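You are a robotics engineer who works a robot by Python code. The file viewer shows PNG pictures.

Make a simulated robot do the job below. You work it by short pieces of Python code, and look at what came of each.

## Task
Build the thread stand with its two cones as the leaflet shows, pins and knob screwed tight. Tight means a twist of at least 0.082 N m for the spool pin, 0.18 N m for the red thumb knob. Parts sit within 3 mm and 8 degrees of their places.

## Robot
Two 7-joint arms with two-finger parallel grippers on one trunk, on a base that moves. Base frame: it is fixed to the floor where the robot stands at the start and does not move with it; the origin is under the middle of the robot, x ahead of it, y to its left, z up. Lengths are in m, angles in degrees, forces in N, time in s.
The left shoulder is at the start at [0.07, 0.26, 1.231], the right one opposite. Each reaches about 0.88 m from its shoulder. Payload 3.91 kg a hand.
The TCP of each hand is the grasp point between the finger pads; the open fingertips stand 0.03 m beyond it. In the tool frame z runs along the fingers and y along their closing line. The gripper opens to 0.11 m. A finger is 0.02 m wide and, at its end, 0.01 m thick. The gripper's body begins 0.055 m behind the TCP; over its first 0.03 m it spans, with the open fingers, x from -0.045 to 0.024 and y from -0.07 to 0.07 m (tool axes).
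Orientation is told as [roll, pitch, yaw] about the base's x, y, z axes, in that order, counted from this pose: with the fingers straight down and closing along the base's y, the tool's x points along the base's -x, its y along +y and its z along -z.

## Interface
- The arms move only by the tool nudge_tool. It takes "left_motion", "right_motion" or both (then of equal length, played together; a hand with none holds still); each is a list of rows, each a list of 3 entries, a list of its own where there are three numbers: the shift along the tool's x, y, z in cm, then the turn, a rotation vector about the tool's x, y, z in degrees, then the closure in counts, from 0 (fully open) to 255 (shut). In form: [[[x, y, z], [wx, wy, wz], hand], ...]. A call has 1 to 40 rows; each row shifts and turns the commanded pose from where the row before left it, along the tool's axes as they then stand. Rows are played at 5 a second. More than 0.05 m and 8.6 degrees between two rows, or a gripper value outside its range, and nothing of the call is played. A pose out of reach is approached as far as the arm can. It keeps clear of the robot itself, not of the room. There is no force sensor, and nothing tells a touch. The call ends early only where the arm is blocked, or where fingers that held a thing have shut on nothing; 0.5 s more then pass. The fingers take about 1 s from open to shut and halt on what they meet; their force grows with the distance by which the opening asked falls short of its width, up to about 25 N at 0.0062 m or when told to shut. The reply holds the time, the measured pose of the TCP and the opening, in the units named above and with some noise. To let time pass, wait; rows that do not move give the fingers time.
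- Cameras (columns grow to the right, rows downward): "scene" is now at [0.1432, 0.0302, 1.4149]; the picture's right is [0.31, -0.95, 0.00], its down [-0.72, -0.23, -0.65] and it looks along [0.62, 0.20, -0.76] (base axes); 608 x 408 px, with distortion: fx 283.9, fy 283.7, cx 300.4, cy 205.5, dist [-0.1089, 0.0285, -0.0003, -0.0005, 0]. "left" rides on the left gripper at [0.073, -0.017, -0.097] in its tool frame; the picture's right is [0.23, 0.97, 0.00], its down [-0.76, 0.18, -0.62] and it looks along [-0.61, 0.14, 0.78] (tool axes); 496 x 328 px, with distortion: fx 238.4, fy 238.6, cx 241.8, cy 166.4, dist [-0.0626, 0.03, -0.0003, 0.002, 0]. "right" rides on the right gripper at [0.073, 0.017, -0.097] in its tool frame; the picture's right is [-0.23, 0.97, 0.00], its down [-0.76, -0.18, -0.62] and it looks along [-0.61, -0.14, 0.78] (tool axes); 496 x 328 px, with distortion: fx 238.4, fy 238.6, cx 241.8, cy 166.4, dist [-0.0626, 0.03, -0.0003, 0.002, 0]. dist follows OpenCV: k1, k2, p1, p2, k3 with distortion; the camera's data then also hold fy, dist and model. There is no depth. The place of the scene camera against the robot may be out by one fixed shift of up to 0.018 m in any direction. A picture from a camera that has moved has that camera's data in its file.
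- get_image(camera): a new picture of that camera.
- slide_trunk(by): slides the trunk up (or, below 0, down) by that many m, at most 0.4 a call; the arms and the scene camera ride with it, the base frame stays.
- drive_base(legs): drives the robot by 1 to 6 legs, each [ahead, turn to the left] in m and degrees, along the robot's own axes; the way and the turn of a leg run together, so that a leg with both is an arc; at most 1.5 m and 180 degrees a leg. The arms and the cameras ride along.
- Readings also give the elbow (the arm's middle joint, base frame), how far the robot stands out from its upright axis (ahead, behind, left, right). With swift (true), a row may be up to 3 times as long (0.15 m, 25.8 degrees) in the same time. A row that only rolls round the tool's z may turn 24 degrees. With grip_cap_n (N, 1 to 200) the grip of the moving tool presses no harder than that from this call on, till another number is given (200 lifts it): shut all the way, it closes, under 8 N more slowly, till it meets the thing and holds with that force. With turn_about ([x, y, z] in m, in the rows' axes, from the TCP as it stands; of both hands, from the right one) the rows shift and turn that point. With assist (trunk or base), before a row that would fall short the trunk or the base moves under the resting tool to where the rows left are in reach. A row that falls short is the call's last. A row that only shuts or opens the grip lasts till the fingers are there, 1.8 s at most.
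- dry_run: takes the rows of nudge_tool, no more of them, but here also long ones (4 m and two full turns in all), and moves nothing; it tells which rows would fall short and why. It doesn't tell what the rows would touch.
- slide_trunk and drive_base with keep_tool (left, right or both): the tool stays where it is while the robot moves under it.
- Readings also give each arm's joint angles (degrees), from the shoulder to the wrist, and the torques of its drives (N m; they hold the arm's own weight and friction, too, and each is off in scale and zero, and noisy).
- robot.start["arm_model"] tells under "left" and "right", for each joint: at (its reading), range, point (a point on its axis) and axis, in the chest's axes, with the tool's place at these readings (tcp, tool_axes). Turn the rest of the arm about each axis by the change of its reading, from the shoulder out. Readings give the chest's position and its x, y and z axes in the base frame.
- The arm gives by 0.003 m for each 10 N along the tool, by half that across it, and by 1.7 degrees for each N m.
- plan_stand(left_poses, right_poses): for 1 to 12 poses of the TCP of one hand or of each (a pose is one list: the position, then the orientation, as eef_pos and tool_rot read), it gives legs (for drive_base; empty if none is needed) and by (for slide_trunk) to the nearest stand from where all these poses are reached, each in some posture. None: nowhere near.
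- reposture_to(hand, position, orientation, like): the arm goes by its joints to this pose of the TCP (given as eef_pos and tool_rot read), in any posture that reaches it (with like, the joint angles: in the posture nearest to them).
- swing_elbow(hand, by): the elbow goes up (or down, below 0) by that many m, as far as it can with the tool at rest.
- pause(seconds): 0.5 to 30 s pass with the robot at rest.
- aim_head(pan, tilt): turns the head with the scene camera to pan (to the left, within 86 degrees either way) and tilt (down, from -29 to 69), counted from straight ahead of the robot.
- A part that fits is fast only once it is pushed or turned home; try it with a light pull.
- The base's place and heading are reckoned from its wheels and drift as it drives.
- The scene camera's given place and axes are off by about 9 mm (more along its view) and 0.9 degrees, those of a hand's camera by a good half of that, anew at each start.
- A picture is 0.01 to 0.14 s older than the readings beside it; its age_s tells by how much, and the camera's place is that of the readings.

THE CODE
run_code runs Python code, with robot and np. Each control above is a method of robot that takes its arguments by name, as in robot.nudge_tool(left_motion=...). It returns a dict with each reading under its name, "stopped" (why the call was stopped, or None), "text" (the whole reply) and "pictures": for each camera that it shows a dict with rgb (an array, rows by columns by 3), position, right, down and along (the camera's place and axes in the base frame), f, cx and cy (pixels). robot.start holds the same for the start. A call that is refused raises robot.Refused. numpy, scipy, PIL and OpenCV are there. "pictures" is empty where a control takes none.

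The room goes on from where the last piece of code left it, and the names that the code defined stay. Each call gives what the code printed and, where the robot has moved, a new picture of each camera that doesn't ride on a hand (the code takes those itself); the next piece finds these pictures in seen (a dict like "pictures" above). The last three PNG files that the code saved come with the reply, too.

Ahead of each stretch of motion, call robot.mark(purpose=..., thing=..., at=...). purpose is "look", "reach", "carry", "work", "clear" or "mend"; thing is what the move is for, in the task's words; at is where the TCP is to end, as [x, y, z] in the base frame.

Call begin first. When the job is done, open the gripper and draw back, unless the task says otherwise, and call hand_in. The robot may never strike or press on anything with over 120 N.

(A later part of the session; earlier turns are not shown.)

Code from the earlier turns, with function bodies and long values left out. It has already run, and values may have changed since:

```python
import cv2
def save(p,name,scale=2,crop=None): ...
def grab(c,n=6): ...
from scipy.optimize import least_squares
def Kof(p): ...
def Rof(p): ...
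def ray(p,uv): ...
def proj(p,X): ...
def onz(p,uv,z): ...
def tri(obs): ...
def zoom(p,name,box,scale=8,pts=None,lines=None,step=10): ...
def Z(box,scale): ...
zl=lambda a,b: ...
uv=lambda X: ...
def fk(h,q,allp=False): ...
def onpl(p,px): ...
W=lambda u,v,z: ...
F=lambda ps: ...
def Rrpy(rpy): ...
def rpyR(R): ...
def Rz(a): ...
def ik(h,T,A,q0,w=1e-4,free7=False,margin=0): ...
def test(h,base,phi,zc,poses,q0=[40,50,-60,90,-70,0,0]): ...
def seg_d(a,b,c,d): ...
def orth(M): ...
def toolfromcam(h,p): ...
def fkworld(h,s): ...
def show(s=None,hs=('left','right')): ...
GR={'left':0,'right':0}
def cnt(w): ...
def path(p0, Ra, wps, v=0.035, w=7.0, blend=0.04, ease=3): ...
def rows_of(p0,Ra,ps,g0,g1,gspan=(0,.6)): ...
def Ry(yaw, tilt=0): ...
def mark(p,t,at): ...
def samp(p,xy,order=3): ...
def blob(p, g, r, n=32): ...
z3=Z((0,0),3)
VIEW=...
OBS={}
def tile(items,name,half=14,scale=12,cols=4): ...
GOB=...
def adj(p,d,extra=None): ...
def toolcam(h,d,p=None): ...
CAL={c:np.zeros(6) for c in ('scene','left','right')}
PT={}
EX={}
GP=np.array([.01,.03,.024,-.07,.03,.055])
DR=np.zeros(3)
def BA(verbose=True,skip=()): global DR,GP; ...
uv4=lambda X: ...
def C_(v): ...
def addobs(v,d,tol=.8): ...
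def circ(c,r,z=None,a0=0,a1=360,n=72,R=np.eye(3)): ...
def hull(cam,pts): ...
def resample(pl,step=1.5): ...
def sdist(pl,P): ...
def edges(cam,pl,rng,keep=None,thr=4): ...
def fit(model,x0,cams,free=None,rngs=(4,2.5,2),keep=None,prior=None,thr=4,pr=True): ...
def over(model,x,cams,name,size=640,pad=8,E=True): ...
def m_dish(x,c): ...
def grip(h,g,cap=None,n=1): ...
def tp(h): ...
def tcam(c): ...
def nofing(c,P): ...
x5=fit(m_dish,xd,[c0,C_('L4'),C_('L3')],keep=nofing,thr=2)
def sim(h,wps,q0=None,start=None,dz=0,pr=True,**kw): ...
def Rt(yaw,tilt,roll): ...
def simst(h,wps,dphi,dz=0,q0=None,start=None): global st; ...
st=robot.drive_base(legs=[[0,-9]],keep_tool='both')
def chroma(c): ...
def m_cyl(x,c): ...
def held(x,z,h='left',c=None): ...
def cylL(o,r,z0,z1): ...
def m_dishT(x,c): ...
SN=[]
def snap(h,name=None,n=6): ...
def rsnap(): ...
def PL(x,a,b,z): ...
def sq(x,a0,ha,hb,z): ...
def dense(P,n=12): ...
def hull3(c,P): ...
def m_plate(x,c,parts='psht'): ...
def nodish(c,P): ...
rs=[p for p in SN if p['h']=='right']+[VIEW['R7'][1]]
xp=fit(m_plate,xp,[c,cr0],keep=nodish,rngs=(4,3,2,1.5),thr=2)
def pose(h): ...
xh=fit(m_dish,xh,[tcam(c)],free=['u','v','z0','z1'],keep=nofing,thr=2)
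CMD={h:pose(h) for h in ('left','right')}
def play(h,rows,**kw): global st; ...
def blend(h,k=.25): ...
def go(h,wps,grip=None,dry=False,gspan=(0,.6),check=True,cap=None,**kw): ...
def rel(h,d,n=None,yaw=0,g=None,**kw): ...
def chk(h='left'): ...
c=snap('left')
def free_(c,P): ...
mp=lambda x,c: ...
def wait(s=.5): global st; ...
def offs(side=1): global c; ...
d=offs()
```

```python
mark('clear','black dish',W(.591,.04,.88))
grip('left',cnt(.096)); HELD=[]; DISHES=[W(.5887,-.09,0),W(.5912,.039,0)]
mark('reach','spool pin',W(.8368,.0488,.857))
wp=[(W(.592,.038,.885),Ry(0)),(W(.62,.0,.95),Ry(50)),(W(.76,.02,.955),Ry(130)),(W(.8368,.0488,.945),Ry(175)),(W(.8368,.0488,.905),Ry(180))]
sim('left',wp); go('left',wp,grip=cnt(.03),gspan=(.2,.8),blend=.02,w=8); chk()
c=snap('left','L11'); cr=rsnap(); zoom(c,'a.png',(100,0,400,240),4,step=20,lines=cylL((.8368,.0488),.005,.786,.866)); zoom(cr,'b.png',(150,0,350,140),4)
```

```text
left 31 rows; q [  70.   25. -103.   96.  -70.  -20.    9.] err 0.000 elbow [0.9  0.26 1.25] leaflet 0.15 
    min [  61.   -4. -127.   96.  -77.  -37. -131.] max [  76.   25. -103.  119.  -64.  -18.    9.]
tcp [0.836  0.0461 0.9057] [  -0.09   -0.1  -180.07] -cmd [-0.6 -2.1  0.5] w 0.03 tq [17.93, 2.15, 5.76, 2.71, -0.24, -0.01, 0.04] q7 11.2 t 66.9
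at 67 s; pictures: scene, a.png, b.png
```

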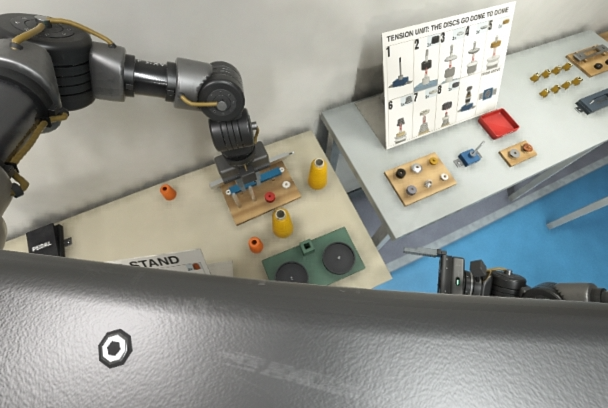

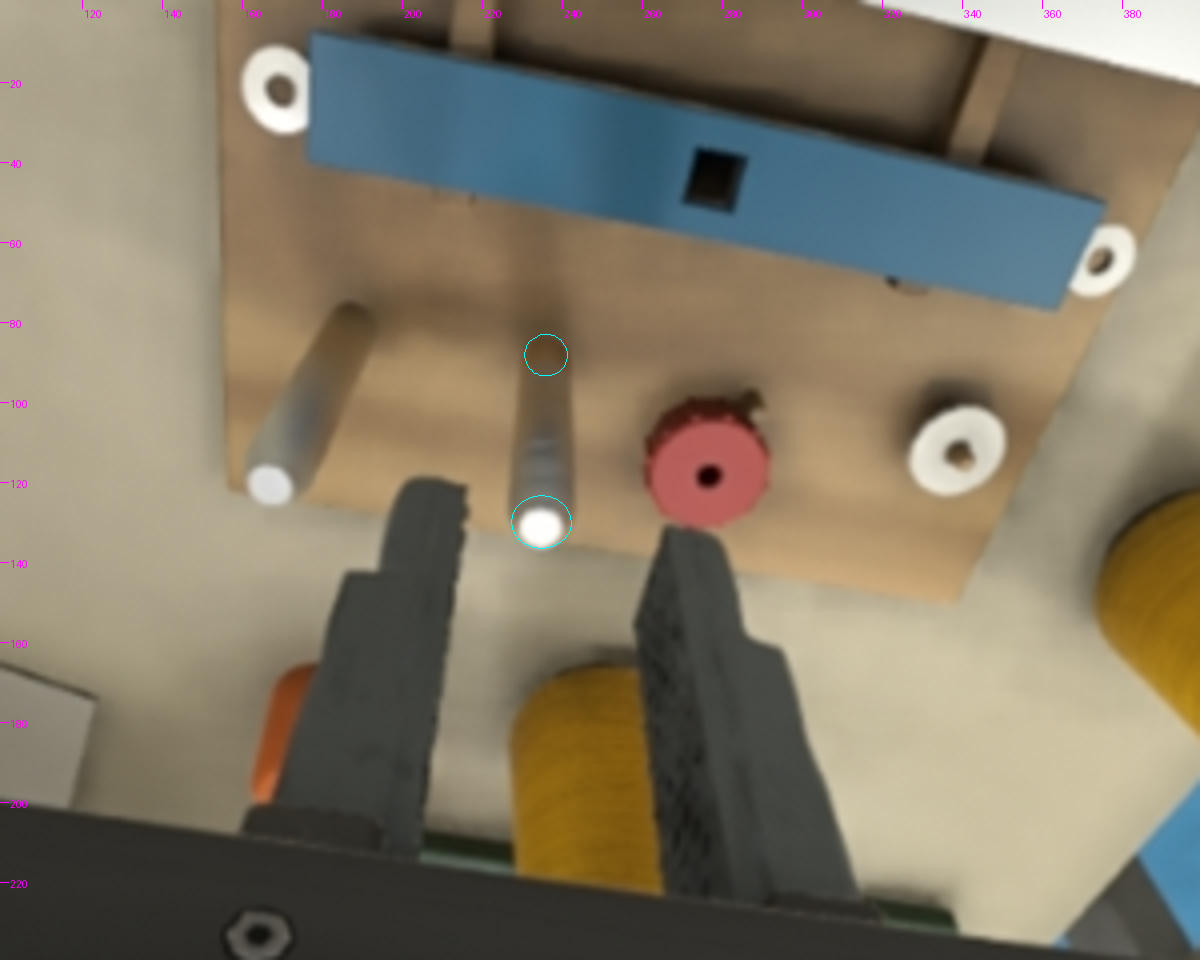

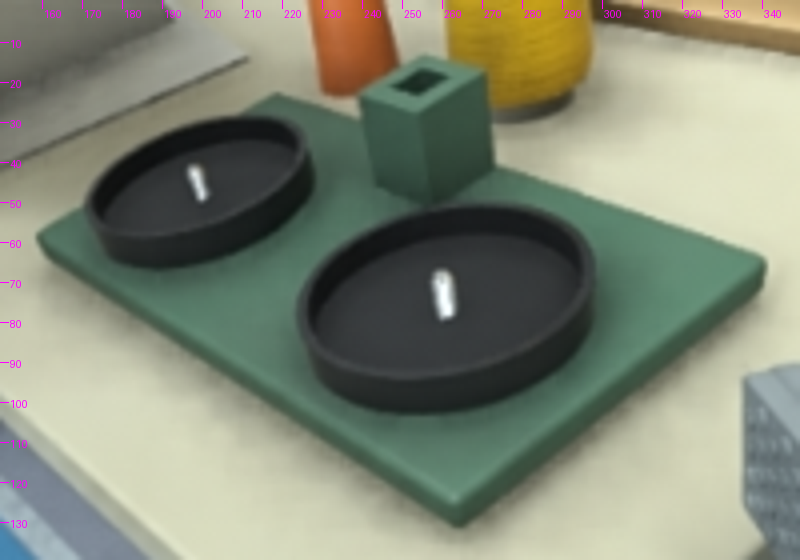

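```python
z4b=Z((100,0),4)
addobs('L11',dict(pinA=(z4b(540,527),5),pinB=(z4b(270,485),5.3),knob=(z4b(709,476),3.2),barh=(z4b(715,180),7),eyeL=(z4b(281,90),4),eyeR=(z4b(1100,260),3.3),wash=(z4b(957,450),11.3)))
DRS=np.r_[DR,0,0,0]
def BA(verbose=True):
    global GP,DRS
    views=[v for v in VIEW if any(k[0]==v for k in OBS)]
    names=sorted({n for v,n in OBS if sum((w,n) in OBS for w in views)>1})
    for n in names:
        if n not in PT: PT[n]=tri([(adj(VIEW[v][1],CAL[VIEW[v][0]]),OBS[v,n][0]) for v in views if (v,n) in OBS])[0]
    x0=np.r_[CAL['scene'],CAL['left'],CAL['right'],GP,DRS,np.concatenate([EX.get(v,np.zeros(6)) for v in views]),np.concatenate([PT[n] for n in names])]
    nv=len(views); ob={v:([i for i,n in enumerate(names) if (v,n) in OBS]) for v in views}
    ou={v:np.array([OBS[v,names[i]][0] for i in ob[v]]).reshape(-1,2) for v in views}; os_={v:np.array([OBS[v,names[i]][1] for i in ob[v]]).reshape(-1,1) for v in views}
    def un(x): return dict(scene=x[:6],left=x[6:12],right=x[12:18]),x[18:24],x[24:30],x[30:30+6*nv].reshape(-1,6),x[30+6*nv:].reshape(-1,3)
    def f(x,pr=False):
        cal,gp,drs,ex,X=un(x); r=[]
        r.append(cal['scene']/[.007,.007,.015,.012,.012,.012])
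        for h in ('left','right'):
            r.append(cal[h]/[.004,.004,.008,.009,.009,.009])
            G=np.array([[gp[0],-.055,gp[1]],[-gp[0],-.055,gp[1]],[gp[0],.055,gp[1]],[-gp[0],.055,gp[1]]]+[[gp[2],y,gp[3]] for y in (-gp[5],-gp[4],gp[4],gp[5])])
            e=proj(toolcam(h,cal[h]),G)-np.array(list(GOB[h].values()))
            if pr: print(h,e.round(1).tolist())
            r.append((e/np.array([.25]*4+[.8]*4)[:,None]).ravel())
        r.append((gp[:2]-[.01,.03])/[.001,.0006]); r.append(drs/[.01,.01,.02,.001,.001,.002])
        for k,v in enumerate(views):
            c,p,s=VIEW[v]; Y=X[ob[v]]
            if s<2: dr=drs[3*s:3*s+3]; Y=(Y-[.7,.25,0])@Rz(np.degrees(dr[2])).T+[.7+dr[0],.25+dr[1],0]
            e=proj(adj(p,cal[c],ex[k]),Y)-ou[v]
            if pr: print(v,'rms %.2f'%np.sqrt((e**2).mean()),{names[i]:a.round(1).tolist() for i,a in zip(ob[v],e) if np.abs(a).max()>.7},(ex[k]*1000).round(1))
            r.append((e/os_[v]).ravel()); r.append(ex[k]/[.0005,.0005,.0005,.001,.001,.001])
        return np.concatenate(r)
    s=least_squares(f,x0,loss='soft_l1',f_scale=2,x_scale=.001,max_nfev=30)
    cal,GP,DRS,ex,X=un(s.x); CAL.update(cal); PT.update(zip(names,X)); EX.update(zip(views,ex))
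    sd=np.sqrt(np.diag(np.linalg.inv(s.jac.T@s.jac))); sc,_,_,_,sX=un(sd)
    if verbose:
        f(s.x,True)
        for c in CAL: print(c,(CAL[c]*1000).round(1),(sc[c]*1000).round(1))
        print('GP',GP,'DR',DRS); print({n:uv4(PT[n]).tolist() for n in names})
BA()
def inhand(v,X):
    h,p,_=VIEW[v]; cw=C_(v); ct=tcam(cw); return uv4(ct['position']+Rof(ct)@Rof(cw).T@(X-cw['position']))
print('pin in hand',inhand('L11',PT['pinA']))
```

```text
far L11 eyeR [-0.8364  0.2241] 3.6953745812309826
left [[0.1, 0.1], [0.1, 0.0], [0.3, 0.1], [-0.1, 0.0], [-0.4, -0.1], [-0.1, -0.4], [-0.3, -0.1], [-0.3, -0.1]]
right [[0.0, -0.1], [0.2, 0.1], [0.2, 0.1], [-0.2, -0.2], [-0.1, 0.1], [-0.1, 0.2], [-0.1, 0.1], [-0.2, 0.1]]
S0 rms 0.17 {} [ 0.1  0.1  0.2  0.4 -0.7 -0.1]
L0 rms 0.12 {} [-0.2  0.2 -0.   0.2  0.2  0.4]
L1 rms 0.20 {'brdNL': [-0.1, -0.8]} [-0.2 -0.2 -0.2 -0.3  0.8 -0.4]
R0 rms 0.32 {} [ 0.3 -0.2  0.1 -0.4 -0.5 -0.4]
S3 rms 0.14 {} [-0.2 -0.1 -0.2 -0.2  0.8  0.2]
L2 rms 0.14 {} [ 0.1 -0.3  0.1 -0.6 -0.3  0.1]
R2 rms 0.15 {} [-0.3  0.2  0.   0.3  0.5  0.2]
L3 rms 0.23 {} [ 0.1  0.4  0.6 -0.2 -0.2  0.2]
L4 rms 0.29 {} [ 0.  -0.3  0.   0.  -0.1 -0. ]
L5 rms 0.17 {} [ 0.1  0.2  0.1  0.3 -0.2 -0.1]
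R5 rms 0.15 {} [ 0.1 -0.1 -0.3 -0.4  0.1 -0.1]
L9 rms 0.09 {} [ 0.  -0.1  0.3 -0.2  0.2 -0.4]
L11 rms 0.07 {} [ 0.   0.2 -0.6  0.4  0.  -0.1]
scene [-11.3   5.   26.   -0.2  -3.1  -0.4] [2.  2.2 1.4 2.9 2.6 1.7]
left [ 1.2 -1.  -6.6 11.2  5.9 12.1] [0.2 0.4 0.4 1.2 1.1 0.9]
right [ 2.5  0.3 11.   3.5  6.1  2.7] [0.2 0.4 0.4 1.3 1.1 0.9]
GP [ 0.0096  0.0296  0.0229 -0.0632  0.0248  0.0453] DR [-0.0039  0.0034 -0.0029  0.0002  0.0001 -0.002 ]
{'FL': [0.6643, 0.0915, 0.7901], 'FR': [0.6604, -0.1458, 0.7899], 'NL': [0.5436, 0.0938, 0.7894], 'NR': [0.5391, -0.1441, 0.7893], 'barh': [0.885, 0.0258, 0.8058], 'brdNL': [0.7864, 0.1213, 0.7857], 'brdNR': [0.7944, -0.0768, 0.7856], 'c1': [0.7243, 0.0077, 0.8908], 'c2': [0.818, -0.1392, 0.8902], 'd1': [0.8697, 0.2166, 0.7809], 'd2': [0.9212, 0.375, 0.7809], 'eyeL': [0.882, 0.1092, 0.8028], 'eyeR': [0.8884, -0.058, 0.8021], 'knob': [0.8227, 0.0064, 0.8018], 'or1': [0.7092, 0.0916, 0.8179], 'or2': [0.9582, 0.272, 0.819], 'pinA': [0.8364, 0.049, 0.866], 'pinB': [0.8348, 0.0938, 0.8661], 'sock': [0.6446, -0.027, 0.8236], 'tabFR': [1.0025, -0.2055, 0.7775], 'wash': [0.8401, -0.0512, 0.797]}
pin in hand [ 0.0006 -0.0022 -0.0393]
at 67 s; pictures: none, as the robot has not moved
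```

```python
rel('left',(-.0003,.0018,-.045),n=6,g=cnt(.022)); chk()
c=snap('left','L12'); g=proj(c,PT['pinA'])[0]; zoom(c,'a.png',(180,80,300,220),6,lines=cylL(uv4(PT['pinA']),.0055,.786,.866))
addobs('L12',{n:(proj(c,PT[n])[0],r) for n,r in dict(pinA=6,barh=8.5,eyeL=5,eyeR=4,wash=13).items()},tol=2.5); BA(False)
print('pin in hand',inhand('L12',PT['pinA']),EX['L12']*1000)
```

```text
tcp [0.8363 0.0501 0.8602] [  -0.12   -0.18 -180.12] -cmd [-0.   0.1  0.1] w 0.0237 tq [17.94, 1.26, 4.82, 1.93, -0.19, 0.16, 0.09] q7 5.6 t 68.5
far L12 pinA [-2.7712 -1.7177] 5.862859296733602
far L12 barh [-2.1413 -1.7203] 9.288081036958962
far L12 eyeL [-2.6835 -1.9767] 4.90766554343025
pin in hand [0.0006 0.002  0.0056] [ 0.1395  0.1049  0.451  -1.3945 -0.1513 -0.224 ]
at 68 s; pictures: scene, a.png
```

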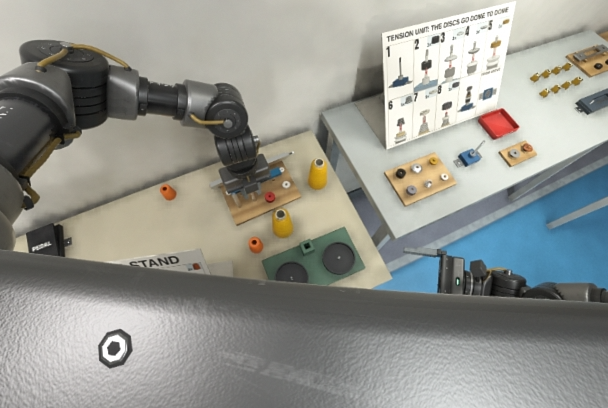

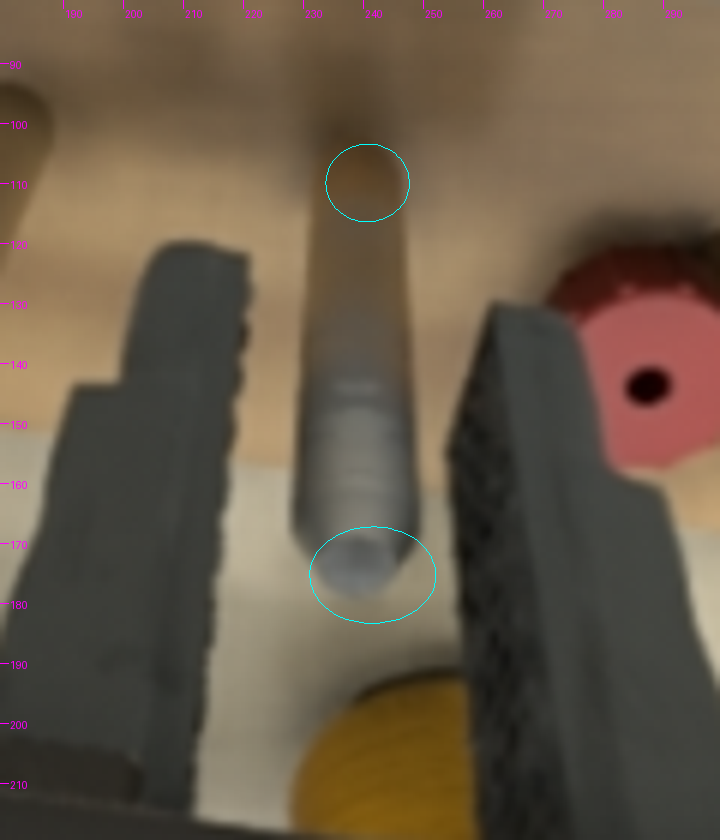

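```python
addobs('L12',{n:(proj(c,PT[n])[0]+[-2.3,-1.7],r) for n,r in dict(pinA=6,barh=9,eyeL=5,eyeR=4,wash=13,knob=3.6).items()},tol=2.5); BA(False)
print('pin in hand',inhand('L12',PT['pinA']),EX['L12']*1000,{n:(proj(C_('L12'),PT[n])[0]-OBS['L12',n][0]).round(1) for v,n in OBS if v=='L12'})
print(uv4(onz(tcam(c),OBS['L12','pinA'][0],.0058)))
def m_pin(x,c):
    o=W(x['u'],x['v'],0); t=W(x.get('a',0),x.get('b',0),0)*10
    return [hull(c,[circ(o+t*z,r,z,n=36) for r,z in ((x['r'],x['z0']),(x['r'],x['z1']-x['ch']),(x['rt'],x['z1']))])]
cs=[C_(v) for v in ('L12','L11','L9')]
xpin=fit(m_pin,dict(u=.8364,v=.049,r=.0058,rt=.0035,ch=.005,z0=.786,z1=.866),cs,rngs=(2,1.5,1.5),thr=2); over(m_pin,xpin,cs,'a.png',size=500)
```

```text
pin in hand [-0.0001  0.0004  0.0055] [-0.0543 -1.1384  0.1497 -0.4743 -0.0174  0.4289] {'pinA': array([0., 0.]), 'barh': array([-0.,  0.]), 'eyeL': array([0.1, 0.1]), 'eyeR': array([ 0.1, -0. ]), 'wash': array([-0.1,  0. ]), 'knob': array([ 0. , -0.1])}
[-0.0004  0.0003  0.0058]
{'u': 0.8366, 'v': 0.0494, 'r': 0.0059, 'rt': 0.0039, 'ch': 0.0059, 'z0': 0.788, 'z1': 0.8653} n 251 med 0.1
at 68 s; pictures: a.png
```

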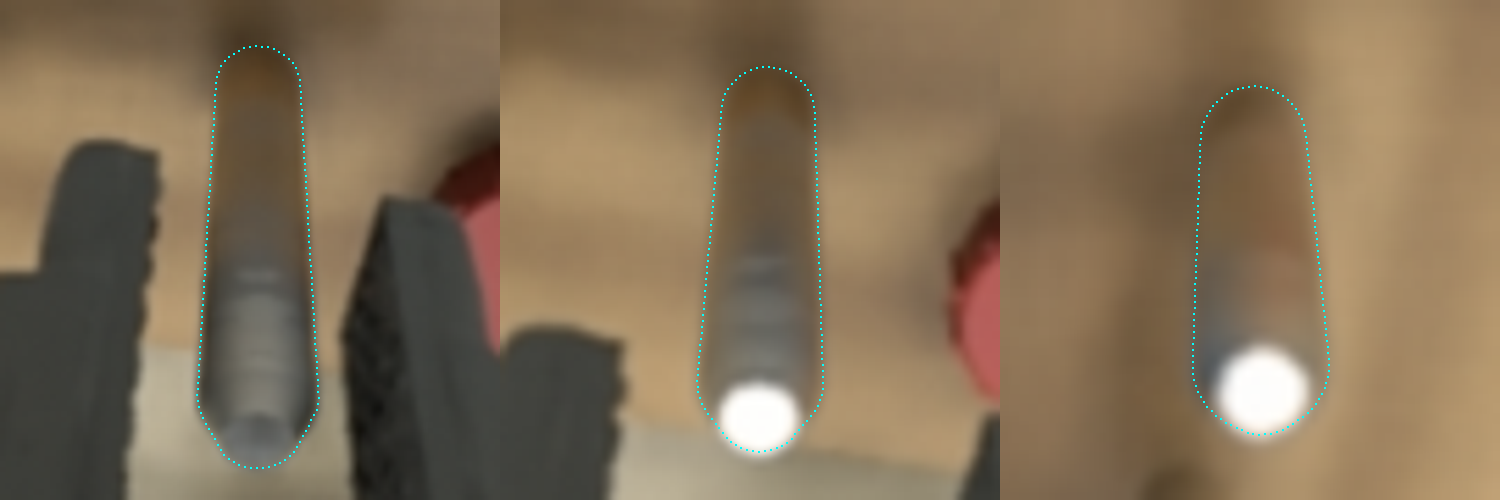

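```python
grip('left',255,cap=200); chk()
c=snap('left'); xph=fit(m_pin,dict(xpin,u=0,v=0,z0=-.0745,z1=.005),[tcam(c)],free=['u','v'],thr=2,rngs=(2,1.5))
assert .008<st['left_gripper_width']<.0135
mark('carry','spool pin',W(.589,-.09,.884))
p,R=CMD['left']
wp=[(p+[0,0,.06],R),(W(.80,0,.93),Ry(205)),(W(.73,-.08,.93),Ry(250)),(W(.5888,-.09,.925),Ry(300)),(W(.5888,-.09,.895),Ry(305))]
sim('left',wp); go('left',wp,blend=.015,w=8); chk()
c=snap('left'); cr=rsnap(); zoom(c,'a.png',(160,40,320,200),5); zoom(cr,'b.png',(210,0,310,110),8)
```

```text
tcp [0.8364 0.0499 0.8601] [  -0.17   -0.18 -180.11] -cmd [ 0.1  0.  -0.1] w 0.0111 tq [18.5, 0.51, 4.67, 3.06, -0.34, 0.12, 0.08] q7 5.6 t 69.0
{'u': 0.0007, 'v': 0.0006} n 115 med 0.34
left 23 rows; q [  61.  -12. -105.   91.  -81.  -28.  168.] err 0.000 elbow [0.76 0.06 1.2 ] leaflet 0.20 
    min [  61.  -12. -112.   90.  -84.  -28.    6.] max [ 75.  24. -98.  99. -61. -17. 168.]
tcp [ 0.5881 -0.0916  0.8936] [ -0.14  -0.07 -55.21] -cmd [-0.5 -1.2 -1.1] w 0.0111 tq [14.13, -2.98, 5.99, 3.66, -0.21, 0.2, -0.02] q7 170.8 t 73.7
at 74 s; pictures: scene, a.png, b.png
```

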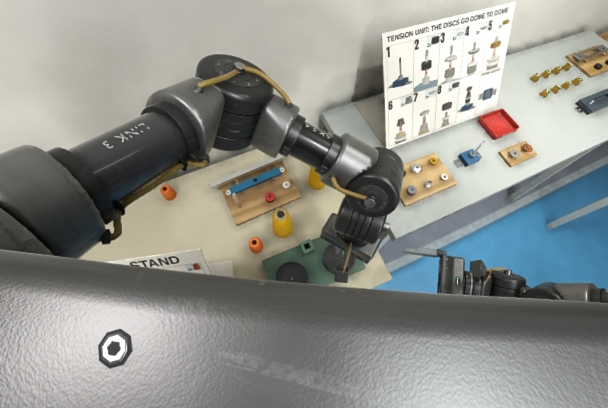

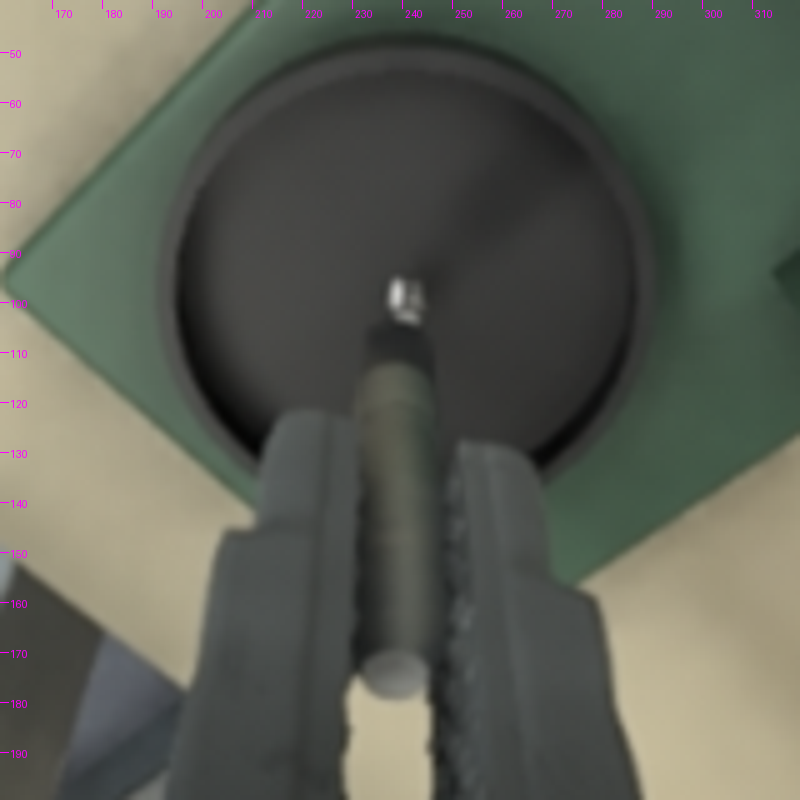

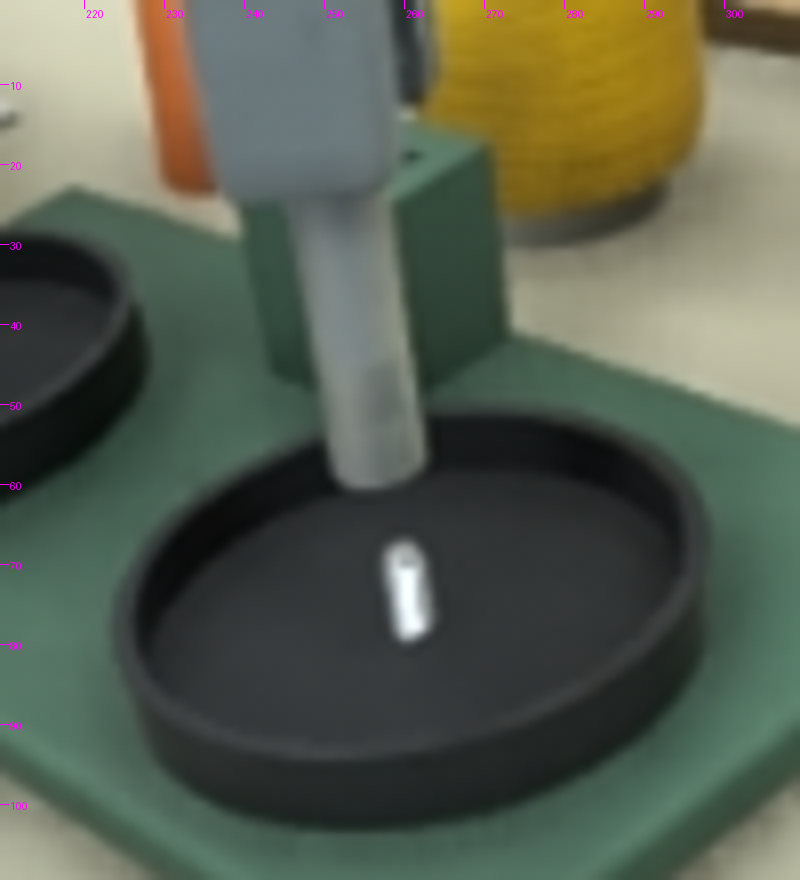

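```python
RC=adj(rs[0],CAL['right'])
def m_rod(x,c):   # lower part of a pin: sides and bottom arc
    o=W(x['u'],x['v'],0); t=W(x.get('a',0),x.get('b',0),0)*10
    return [hull(c,[circ(o,x['r'],x['z0'],n=36),circ(o+t*.07,x['r'],x['z0']+.07,n=36)])]
def notfingers(c,P):
    ok=nofing(c,P)
    if c['h']=='right':
        p,R=pose('left'); w=st['left_gripper_width']/2
        for s in (-1,1):
            Q=np.array([[x,s*y,z] for x in (-.0115,.0115) for y,z in ((w-.001,.0315),(w+.012,.0315),(w+.018,.005),(w+.018,-.056),(w-.001,-.056))])@R.T+p
            pl=hull(c,[Q]).astype(np.float32); ok&=np.array([cv2.pointPolygonTest(pl,(float(a),float(b)),False)<0 for a,b in P])
    return ok
def m_stud(x,c):
    o=W(x['u'],x['v'],0); return [hull(c,[circ(o,x['r'],x['z0'],n=24),circ(o,x['r'],x['z1']-.0015,n=24),circ(o,.0023,x['z1'],n=24)])]
def pinoff(side,new=True,img=True):
    global c,cr,xr_,xs_
    if new: c=snap('left'); cr=rsnap()
    s=uv4(PL(xp,xp['tu'],side*xp['tv'],0)); p,R=pose('left'); b=uv4(p+R[:,2]*.0745)
    xr_=fit(m_rod,dict(u=b[0],v=b[1],z0=b[2],r=.006,a=0,b=0),[c,cr],free=['u','v','z0','r','a','b'],keep=notfingers,thr=1.5,rngs=(3,2,1.5),prior=dict(a=(0,.0005),b=(0,.0005)))
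    def kp(c_,P):
        pl=m_rod(xr_,c_)[0].astype(np.float32); return np.array([cv2.pointPolygonTest(pl,(float(a),float(b)),True)<-1 for a,b in P])&notfingers(c_,P)
    xd_=fit(m_dish,dict(x5,u=s[0],v=s[1],z0=.793,z1=.805),[c,cr],free=['u','v','z0','z1'],keep=kp,thr=2,rngs=(4,2,1.5))
    y=fit(mp,xp,[c,cr],free=['u','v','z','yaw'],keep=lambda c_,P:kp(c_,P)&nodish(c_,P),thr=2,rngs=(4,2,1.5)); s=uv4(PL(y,y['tu'],side*y['tv'],0))
    xs_=fit(m_stud,dict(u=xd_['u'],v=xd_['v'],r=.003,z0=xd_['z0']+.003,z1=xd_['z0']+.0155),[c,cr],free=['u','v','z1'],keep=kp,rngs=(2,1.5),thr=2)
    out={}
    for n,t in (('stud',(xs_['u'],xs_['v'])),('dish',(xd_['u'],xd_['v'])),('plate',s[:2])): out[n]=np.array(t)-[xr_['u'],xr_['v']]
    print({n:(v*1000).round(2).tolist() for n,v in out.items()},'gap',round((xr_['z0']-xs_['z1'])*1000,1),'pin-hand',(np.array([xr_['u'],xr_['v'],xr_['z0']])-b)*1000)
    if img: over(lambda x,c_:[m_rod(dict(xr_),c_)[0],m_stud(xs_,c_)[0]],None,[c,cr],'a.png',size=700,pad=2)
    return out
o=pinoff(-1,new=False)
```

```text
{'u': 0.5873, 'v': -0.0912, 'z0': 0.8218, 'r': 0.0058, 'a': -0.0044, 'b': -0.0002} n 96 med 0.3
{'u': 0.5886, 'v': -0.0904, 'z0': 0.7934, 'z1': 0.8054} n 529 med 0.18
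{'u': 0.6014, 'v': -0.0261, 'z': 0.7924, 'yaw': -0.0017} n 746 med 0.2
{'u': 0.5888, 'v': -0.0904, 'z1': 0.8073} n 32 med 0.35
{'stud': [1.51, 0.83], 'dish': [1.28, 0.87], 'plate': [1.18, 0.75]} gap 14.5 pin-hand [-0.6848  0.551   2.6649]
at 74 s; pictures: a.png
```

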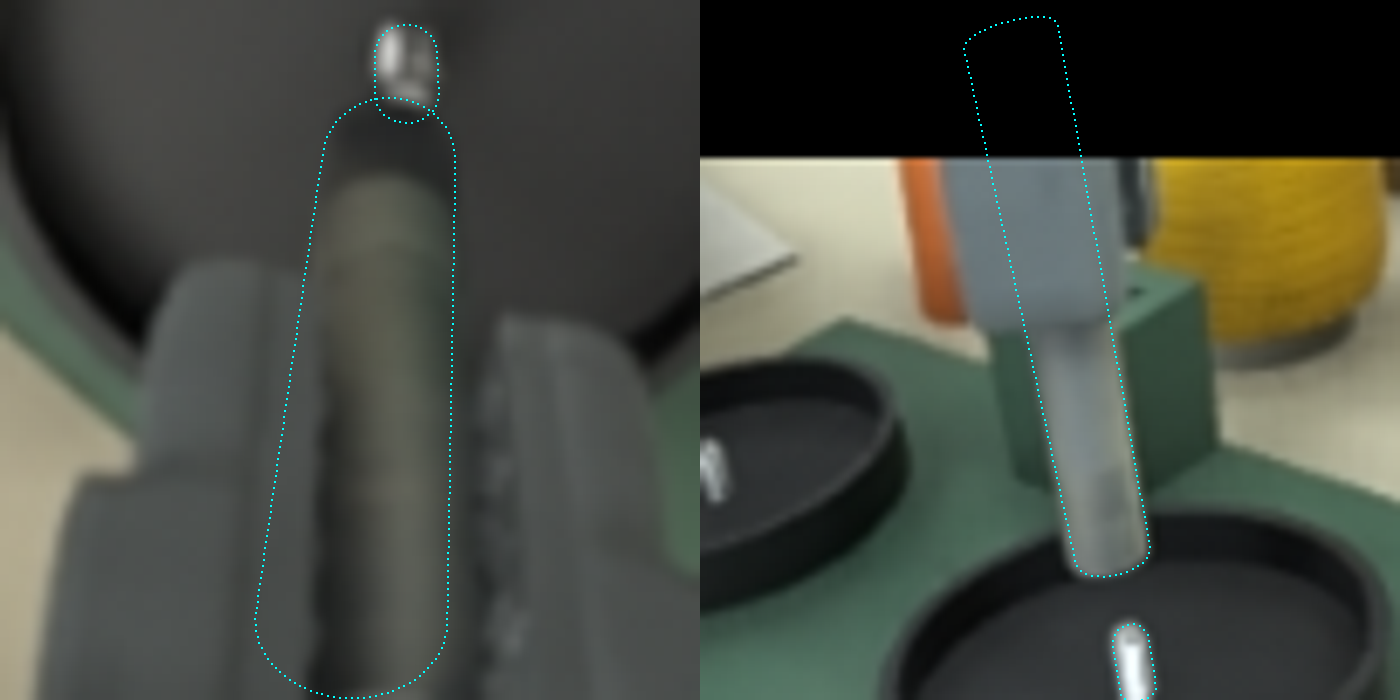

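```python
PINB=.072
def pinoff(side,new=True,img=True):
    global c,cr,xr_,xs_
    if new: c=snap('left'); cr=rsnap()
    s=uv4(PL(xp,xp['tu'],side*xp['tv'],0)); p,R=pose('left'); b=uv4(p+R[:,2]*PINB)
    xr_=fit(m_rod,dict(u=b[0],v=b[1],z0=b[2],r=.006),[c,cr],free=['u','v','z0','r'],keep=lambda c_,P:notfingers(c_,P)&((P[:,1]<120)|(c_['h']=='right')),thr=1.5,rngs=(3,2,1.5))
    def kp(c_,P):
        pl=m_rod(xr_,c_)[0].astype(np.float32); return np.array([cv2.pointPolygonTest(pl,(float(a),float(b)),True)<-1 for a,b in P])&notfingers(c_,P)
    xd_=fit(m_dish,dict(x5,u=s[0],v=s[1],z0=.793,z1=.805),[c,cr],free=['u','v','z0','z1'],keep=kp,thr=2,rngs=(4,2,1.5),pr=False)
    y=fit(mp,xp,[c,cr],free=['u','v','z','yaw'],keep=lambda c_,P:kp(c_,P)&nodish(c_,P),thr=2,rngs=(4,2,1.5)); s=uv4(PL(y,y['tu'],side*y['tv'],0))
    xs_=dict(u=xd_['u'],v=xd_['v'],r=.003,z0=xd_['z0']+.003,z1=xd_['z0']+.0148)
    out={}
    for n,t in (('dish',(xd_['u'],xd_['v'])),('plate',s[:2])): out[n]=np.array(t)-[xr_['u'],xr_['v']]
    print({n:(v*1000).round(2).tolist() for n,v in out.items()},'gap',round((xr_['z0']-xs_['z1'])*1000,1),'pin-hand',((np.array([xr_['u'],xr_['v'],xr_['z0']])-b)*1000).round(1))
    if img: over(lambda x,c_:[m_rod(dict(xr_),c_)[0],m_stud(xs_,c_)[0]],None,[c,cr],'a.png',size=600,pad=2)
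    return (out['dish']+out['plate'])/2
o=pinoff(-1,new=False,img=False)
rel('left',(o[0]*.6,o[1]*.6,-.011),n=4); chk(); o=pinoff(-1)
```

```text
{'u': 0.5868, 'v': -0.091, 'z0': 0.8221, 'r': 0.006} n 79 med 0.12
{'u': 0.6014, 'v': -0.0261, 'z': 0.7924, 'yaw': -0.0018} n 747 med 0.2
{'dish': [1.76, 0.61], 'plate': [1.67, 0.49]} gap 13.9 pin-hand [-1.2  0.7  0.5]
tcp [ 0.59   -0.0893  0.8849] [ -0.14   0.02 -55.11] -cmd [0.3 0.8 1.2] w 0.0111 tq [14.41, -3.44, 5.4, 3.18, -0.2, -0.01, 0.12] q7 169.4 t 74.8
{'u': 0.5896, 'v': -0.0886, 'z0': 0.8158, 'r': 0.006} n 72 med 0.22
{'u': 0.6019, 'v': -0.0258, 'z': 0.7928, 'yaw': -0.002} n 744 med 0.31
{'dish': [-0.53, -1.57], 'plate': [-0.79, -1.52]} gap 7.7 pin-hand [-0.2  0.8  2.9]
at 75 s; pictures: scene, a.png
```

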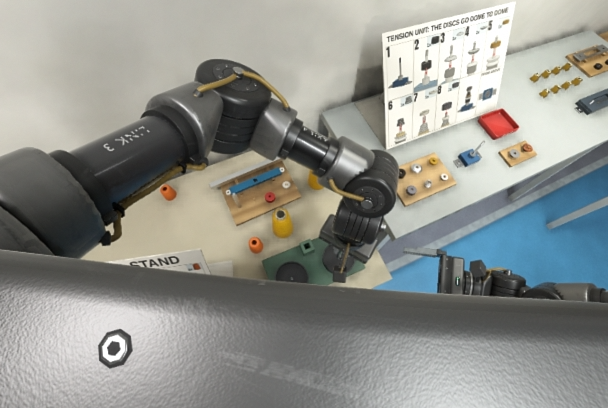

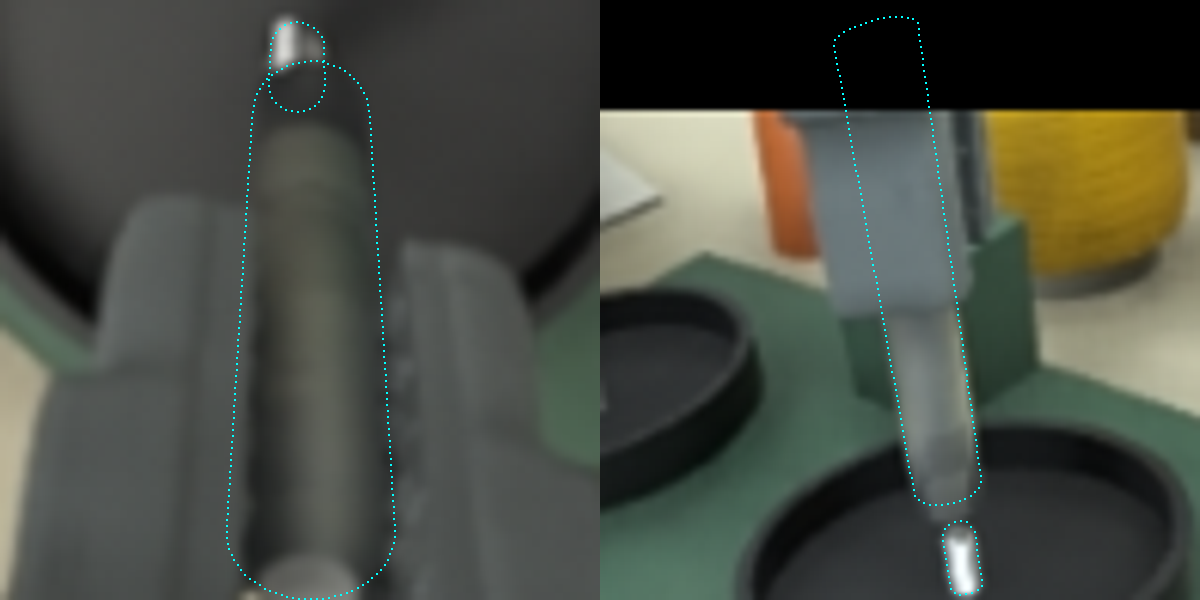

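```python
def regL(c,side,mask=None):
    # where the dish and plate appear in this picture's (noisy) frame
    s=uv4(PL(xp,xp['tu'],side*xp['tv'],0))
    kp=lambda c_,P:nofing(c_,P)&~((np.abs(P[:,0]-239)<13)&(P[:,1]>100))
    a=fit(m_dish,dict(x5,u=s[0],v=s[1],z0=.793,z1=.805),[c],free=['u','v','z0','z1'],keep=kp,thr=2,rngs=(4,2,1.5),pr=False)
    y=fit(mp,xp,[c],free=['u','v','z','yaw'],keep=lambda c_,P:kp(c_,P)&nodish(c_,P),thr=2,rngs=(4,2,1.5),pr=False)
    return W(a['u'],a['v'],a['z1']+.0028),PL(y,y['tu'],side*y['tv'],y['z']+.0158)
def tocam(c,X): return Rof(c).T@(X-c['position'])
def fromcam(c,Y): return Rof(c)@Y+c['position']
cprev=adj(SN[-4],CAL['left']); Yp=tocam(cprev,W(.5868,-.091,.8221))
bias=[uv4(a-fromcam(cprev,Yp))-[.0017,.00055,-.0139] for a in regL(cprev,-1)]; print('bias',np.array(bias)*1000)
def off2(side,new=True):
    global c,cr
    if new: c=snap('left'); cr=rsnap()
    ds=np.array([uv4(a-fromcam(c,Yp))-b for a,b in zip(regL(c,side),bias)]); print('stud-pin mm',(ds*1000).round(2).tolist())
    d=ds.mean(0); s=uv4(PL(xp,xp['tu'],side*xp['tv'],.8082)); b=s-d
    m=proj(cr,W(*s))[0]; zoom(cr,'a.png',(m[0]-25,m[1]-30,m[0]+25,m[1]+20),12,lines=cylL(b,.006,b[2],b[2]+.02),step=5)
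    return d
d=off2(-1,False)
```

```text
bias [[ 0.1   0.15  0.3 ]
 [-0.1   0.05  0.5 ]]
stud-pin mm [[-0.6, -1.35, -4.6], [-0.6, -1.25, -4.7]]
at 75 s; pictures: a.png
```

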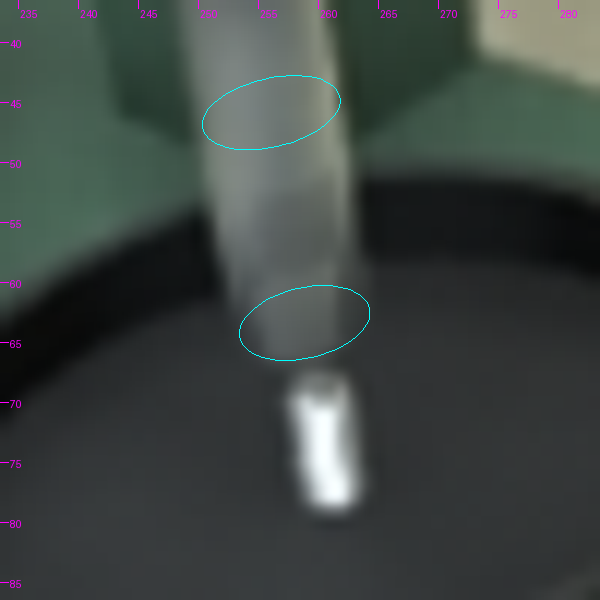

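```python
rel('left',(d[0]*.65,d[1]*.65,-.0028),n=3); chk(); d=off2(-1)
```

```text
tcp [ 0.589  -0.0903  0.8824] [ -0.04  -0.01 -55.14] -cmd [-0.2  0.6  1.5] w 0.0111 tq [14.65, -5.11, 5.66, 3.97, -0.19, 0.17, -0.04] q7 168.9 t 75.6
stud-pin mm [[0.6, -0.65, -2.0], [0.6, -0.45, -2.0]]
at 76 s; pictures: scene, a.png
```

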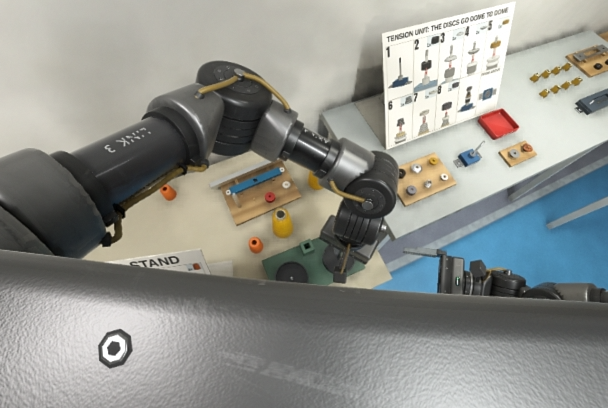

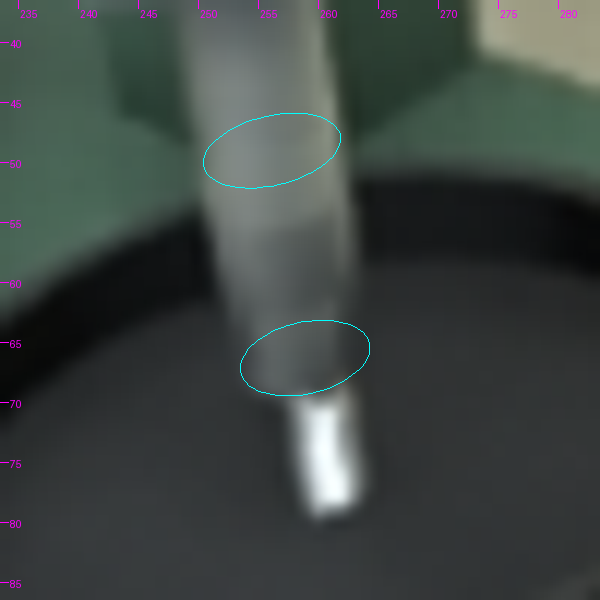

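```python
p,R=CMD['left']
ps=[(p+W(.0005,-.00045,-.001),R,.3),(p+W(.0005,-.00045,-.002),R,.6),(p+W(.0005,-.00045,-.0035),R,.8),(p+W(.0005,-.00045,-.005),R,1)]
play('left',rows_of(p,R,ps,255,255)); chk(); d=off2(-1)
```

```text
tcp [ 0.5887 -0.0916  0.8763] [  0.06  -0.03 -55.09] -cmd [-1.1 -0.2  0.4] w 0.0111 tq [13.74, -5.72, 5.73, 3.41, 0.13, 0.36, 0.08] q7 168.3 t 76.8
stud-pin mm [[0.7, -0.15, 3.3], [0.6, -0.05, 3.2]]
at 77 s; pictures: scene, a.png
```

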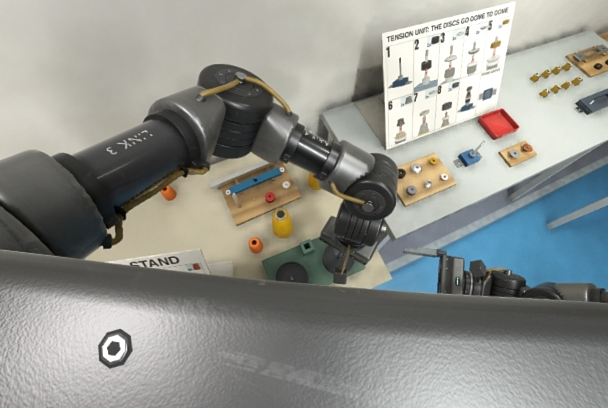

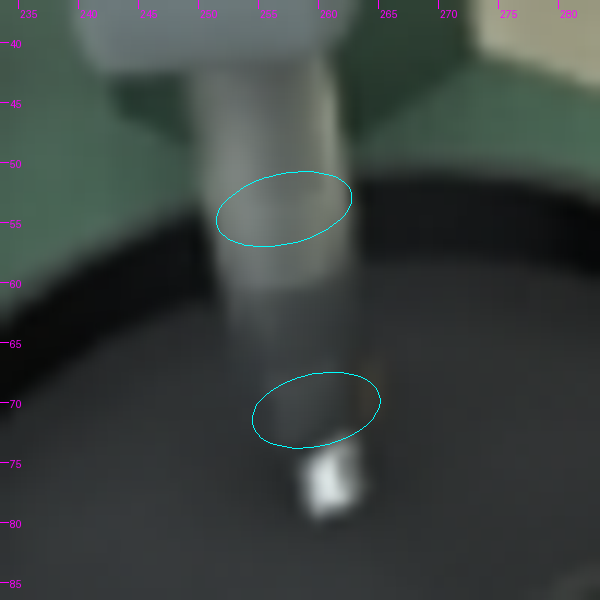

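```python
def slip(): 
    g,r=blob(c,TOP0,5.9); print('pin top px',(g-TOP0).round(2))
TOP0=blob(cprev,(238.5,174),5.9)[0]
rel('left',(.0004,0,-.003),n=3); chk(); d=off2(-1); slip()
```

```text
tcp [ 0.589  -0.0915  0.8738] [ -0.04   0.1  -55.11] -cmd [-1.2 -0.1  1. ] w 0.0111 tq [13.9, -5.36, 6.2, 3.26, 0.14, 0.03, 0.1] q7 167.5 t 77.7
stud-pin mm [[0.4, -0.05, 6.3], [0.4, 0.15, 6.3]]
pin top px [-0.01  0.08]
at 78 s; pictures: scene, a.png
```

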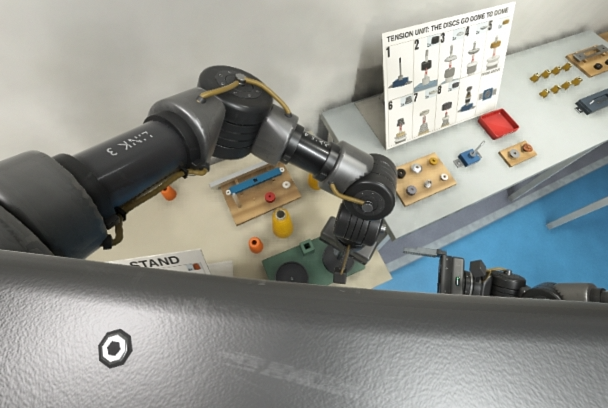

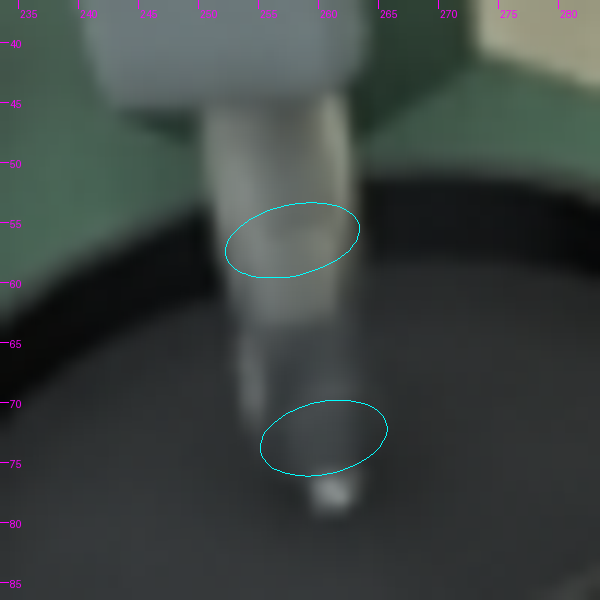

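```python
rel('left',(.0002,0,-.003),n=3); chk(); d=off2(-1); slip()
```

```text
tcp [ 0.5901 -0.0909  0.8727] [ -0.02   0.12 -55.15] -cmd [-0.3  0.5  2.9] w 0.0111 tq [12.65, -5.68, 5.18, 2.54, 0.81, 0.02, 0.07] q7 167.1 t 78.5
stud-pin mm [[0.1, -0.35, 7.5], [-0.0, -0.25, 7.4]]
pin top px [ 0.01 -0.1 ]
at 79 s; pictures: scene, a.png
```

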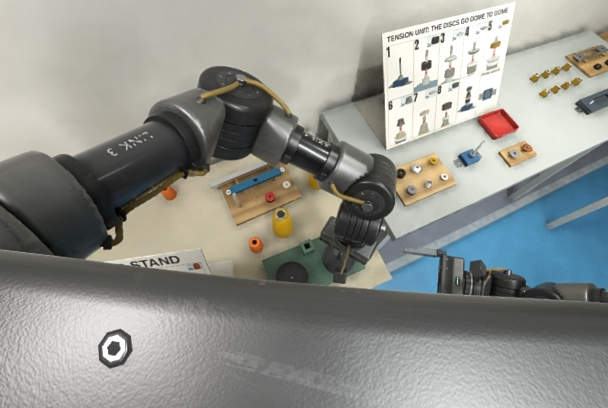

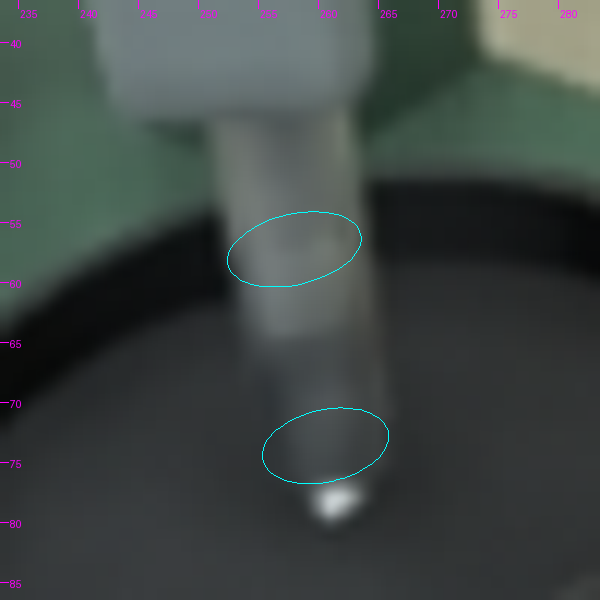

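```python
Xt=fromcam(toolcam('left',CAL['left']),Yp); print('pin foot in tool',Xt)
def screw(deg,dz,step=20,g=None,about=None,**kw):
    n=max(int(np.ceil(abs(deg)/step)),1)
    if about is not None: kw['turn_about']=[float(a) for a in about]
    return play('left',[[[0,0,dz*100/n],[0,0,deg/n],GR['left'] if g is None else g]]*n,**kw)
def platepose():
    y=fit(mp,xp,[cr],free=['u','v','yaw'],keep=lambda c_,P:notfingers(c_,P)&nodish(c_,P),thr=2,rngs=(4,2,1.5),pr=False); print('plate moved mm/deg',round((y['u']-xp['u'])*1e3,1),round((y['v']-xp['v'])*1e3,1),round((y['yaw']-xp['yaw'])*573,2)); return y
platepose()
mark('work','spool pin',W(.589,-.09,.868))
AB=[Xt[0]*.7,0,0]
screw(160,.0006,about=AB); chk(); d=off2(-1); slip(); platepose()
```

```text
pin foot in tool [0.0006 0.0002 0.0718]
plate moved mm/deg 0.1 -0.8 -0.1
tcp [ 0.5888 -0.0895  0.8715] [ -0.01  -0.11 144.88] -cmd [-1.   1.3  2.2] w 0.0111 tq [14.2, -3.27, 3.62, 1.84, -0.2, -0.22, -0.01] q7 9.8 t 80.6
stud-pin mm [[-0.5, 0.05, 8.0], [0.6, -0.55, 7.9]]
pin top px [ 0.1  -0.25]
plate moved mm/deg 0.3 -0.7 -0.07
at 81 s; pictures: scene, a.png
```

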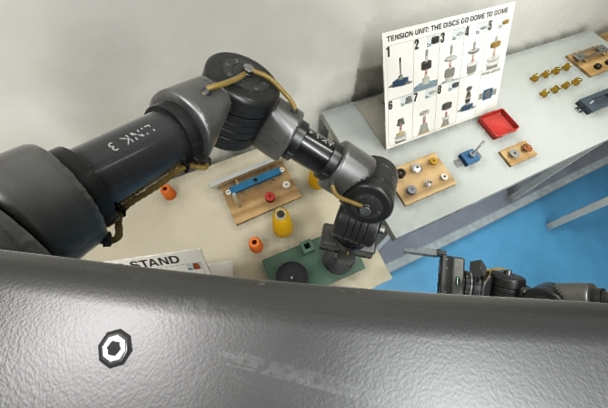

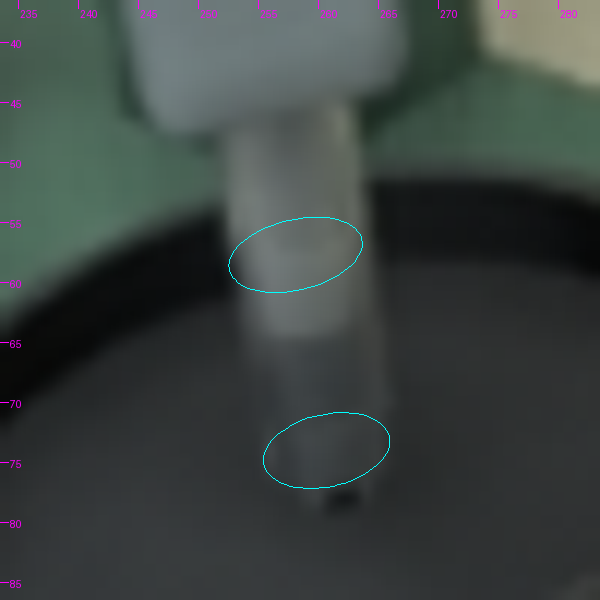

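```python
screw(176,.0006,step=22,about=AB); chk(); d=off2(-1); slip(); platepose(); print(st['left_joint angles'])
zoom(c,'b.png',(160,40,320,200),4)
```

```text
tcp [ 0.5893 -0.091   0.8714] [ -0.14   0.08 -31.2 ] -cmd [-1.2  0.2  2.7] w 0.0111 tq [14.0, -2.47, 3.8, 2.12, -0.57, 0.24, 0.05] q7 -164.4 t 82.6
stud-pin mm [[0.2, -0.15, 8.5], [0.3, -0.35, 8.2]]
pin top px [-1.19 -0.05]
plate moved mm/deg 0.3 0.2 -0.03
[70.2, -17.0, -123.1, 90.0, -62.8, -18.9, -164.4]
at 83 s; pictures: scene, a.png, b.png
```

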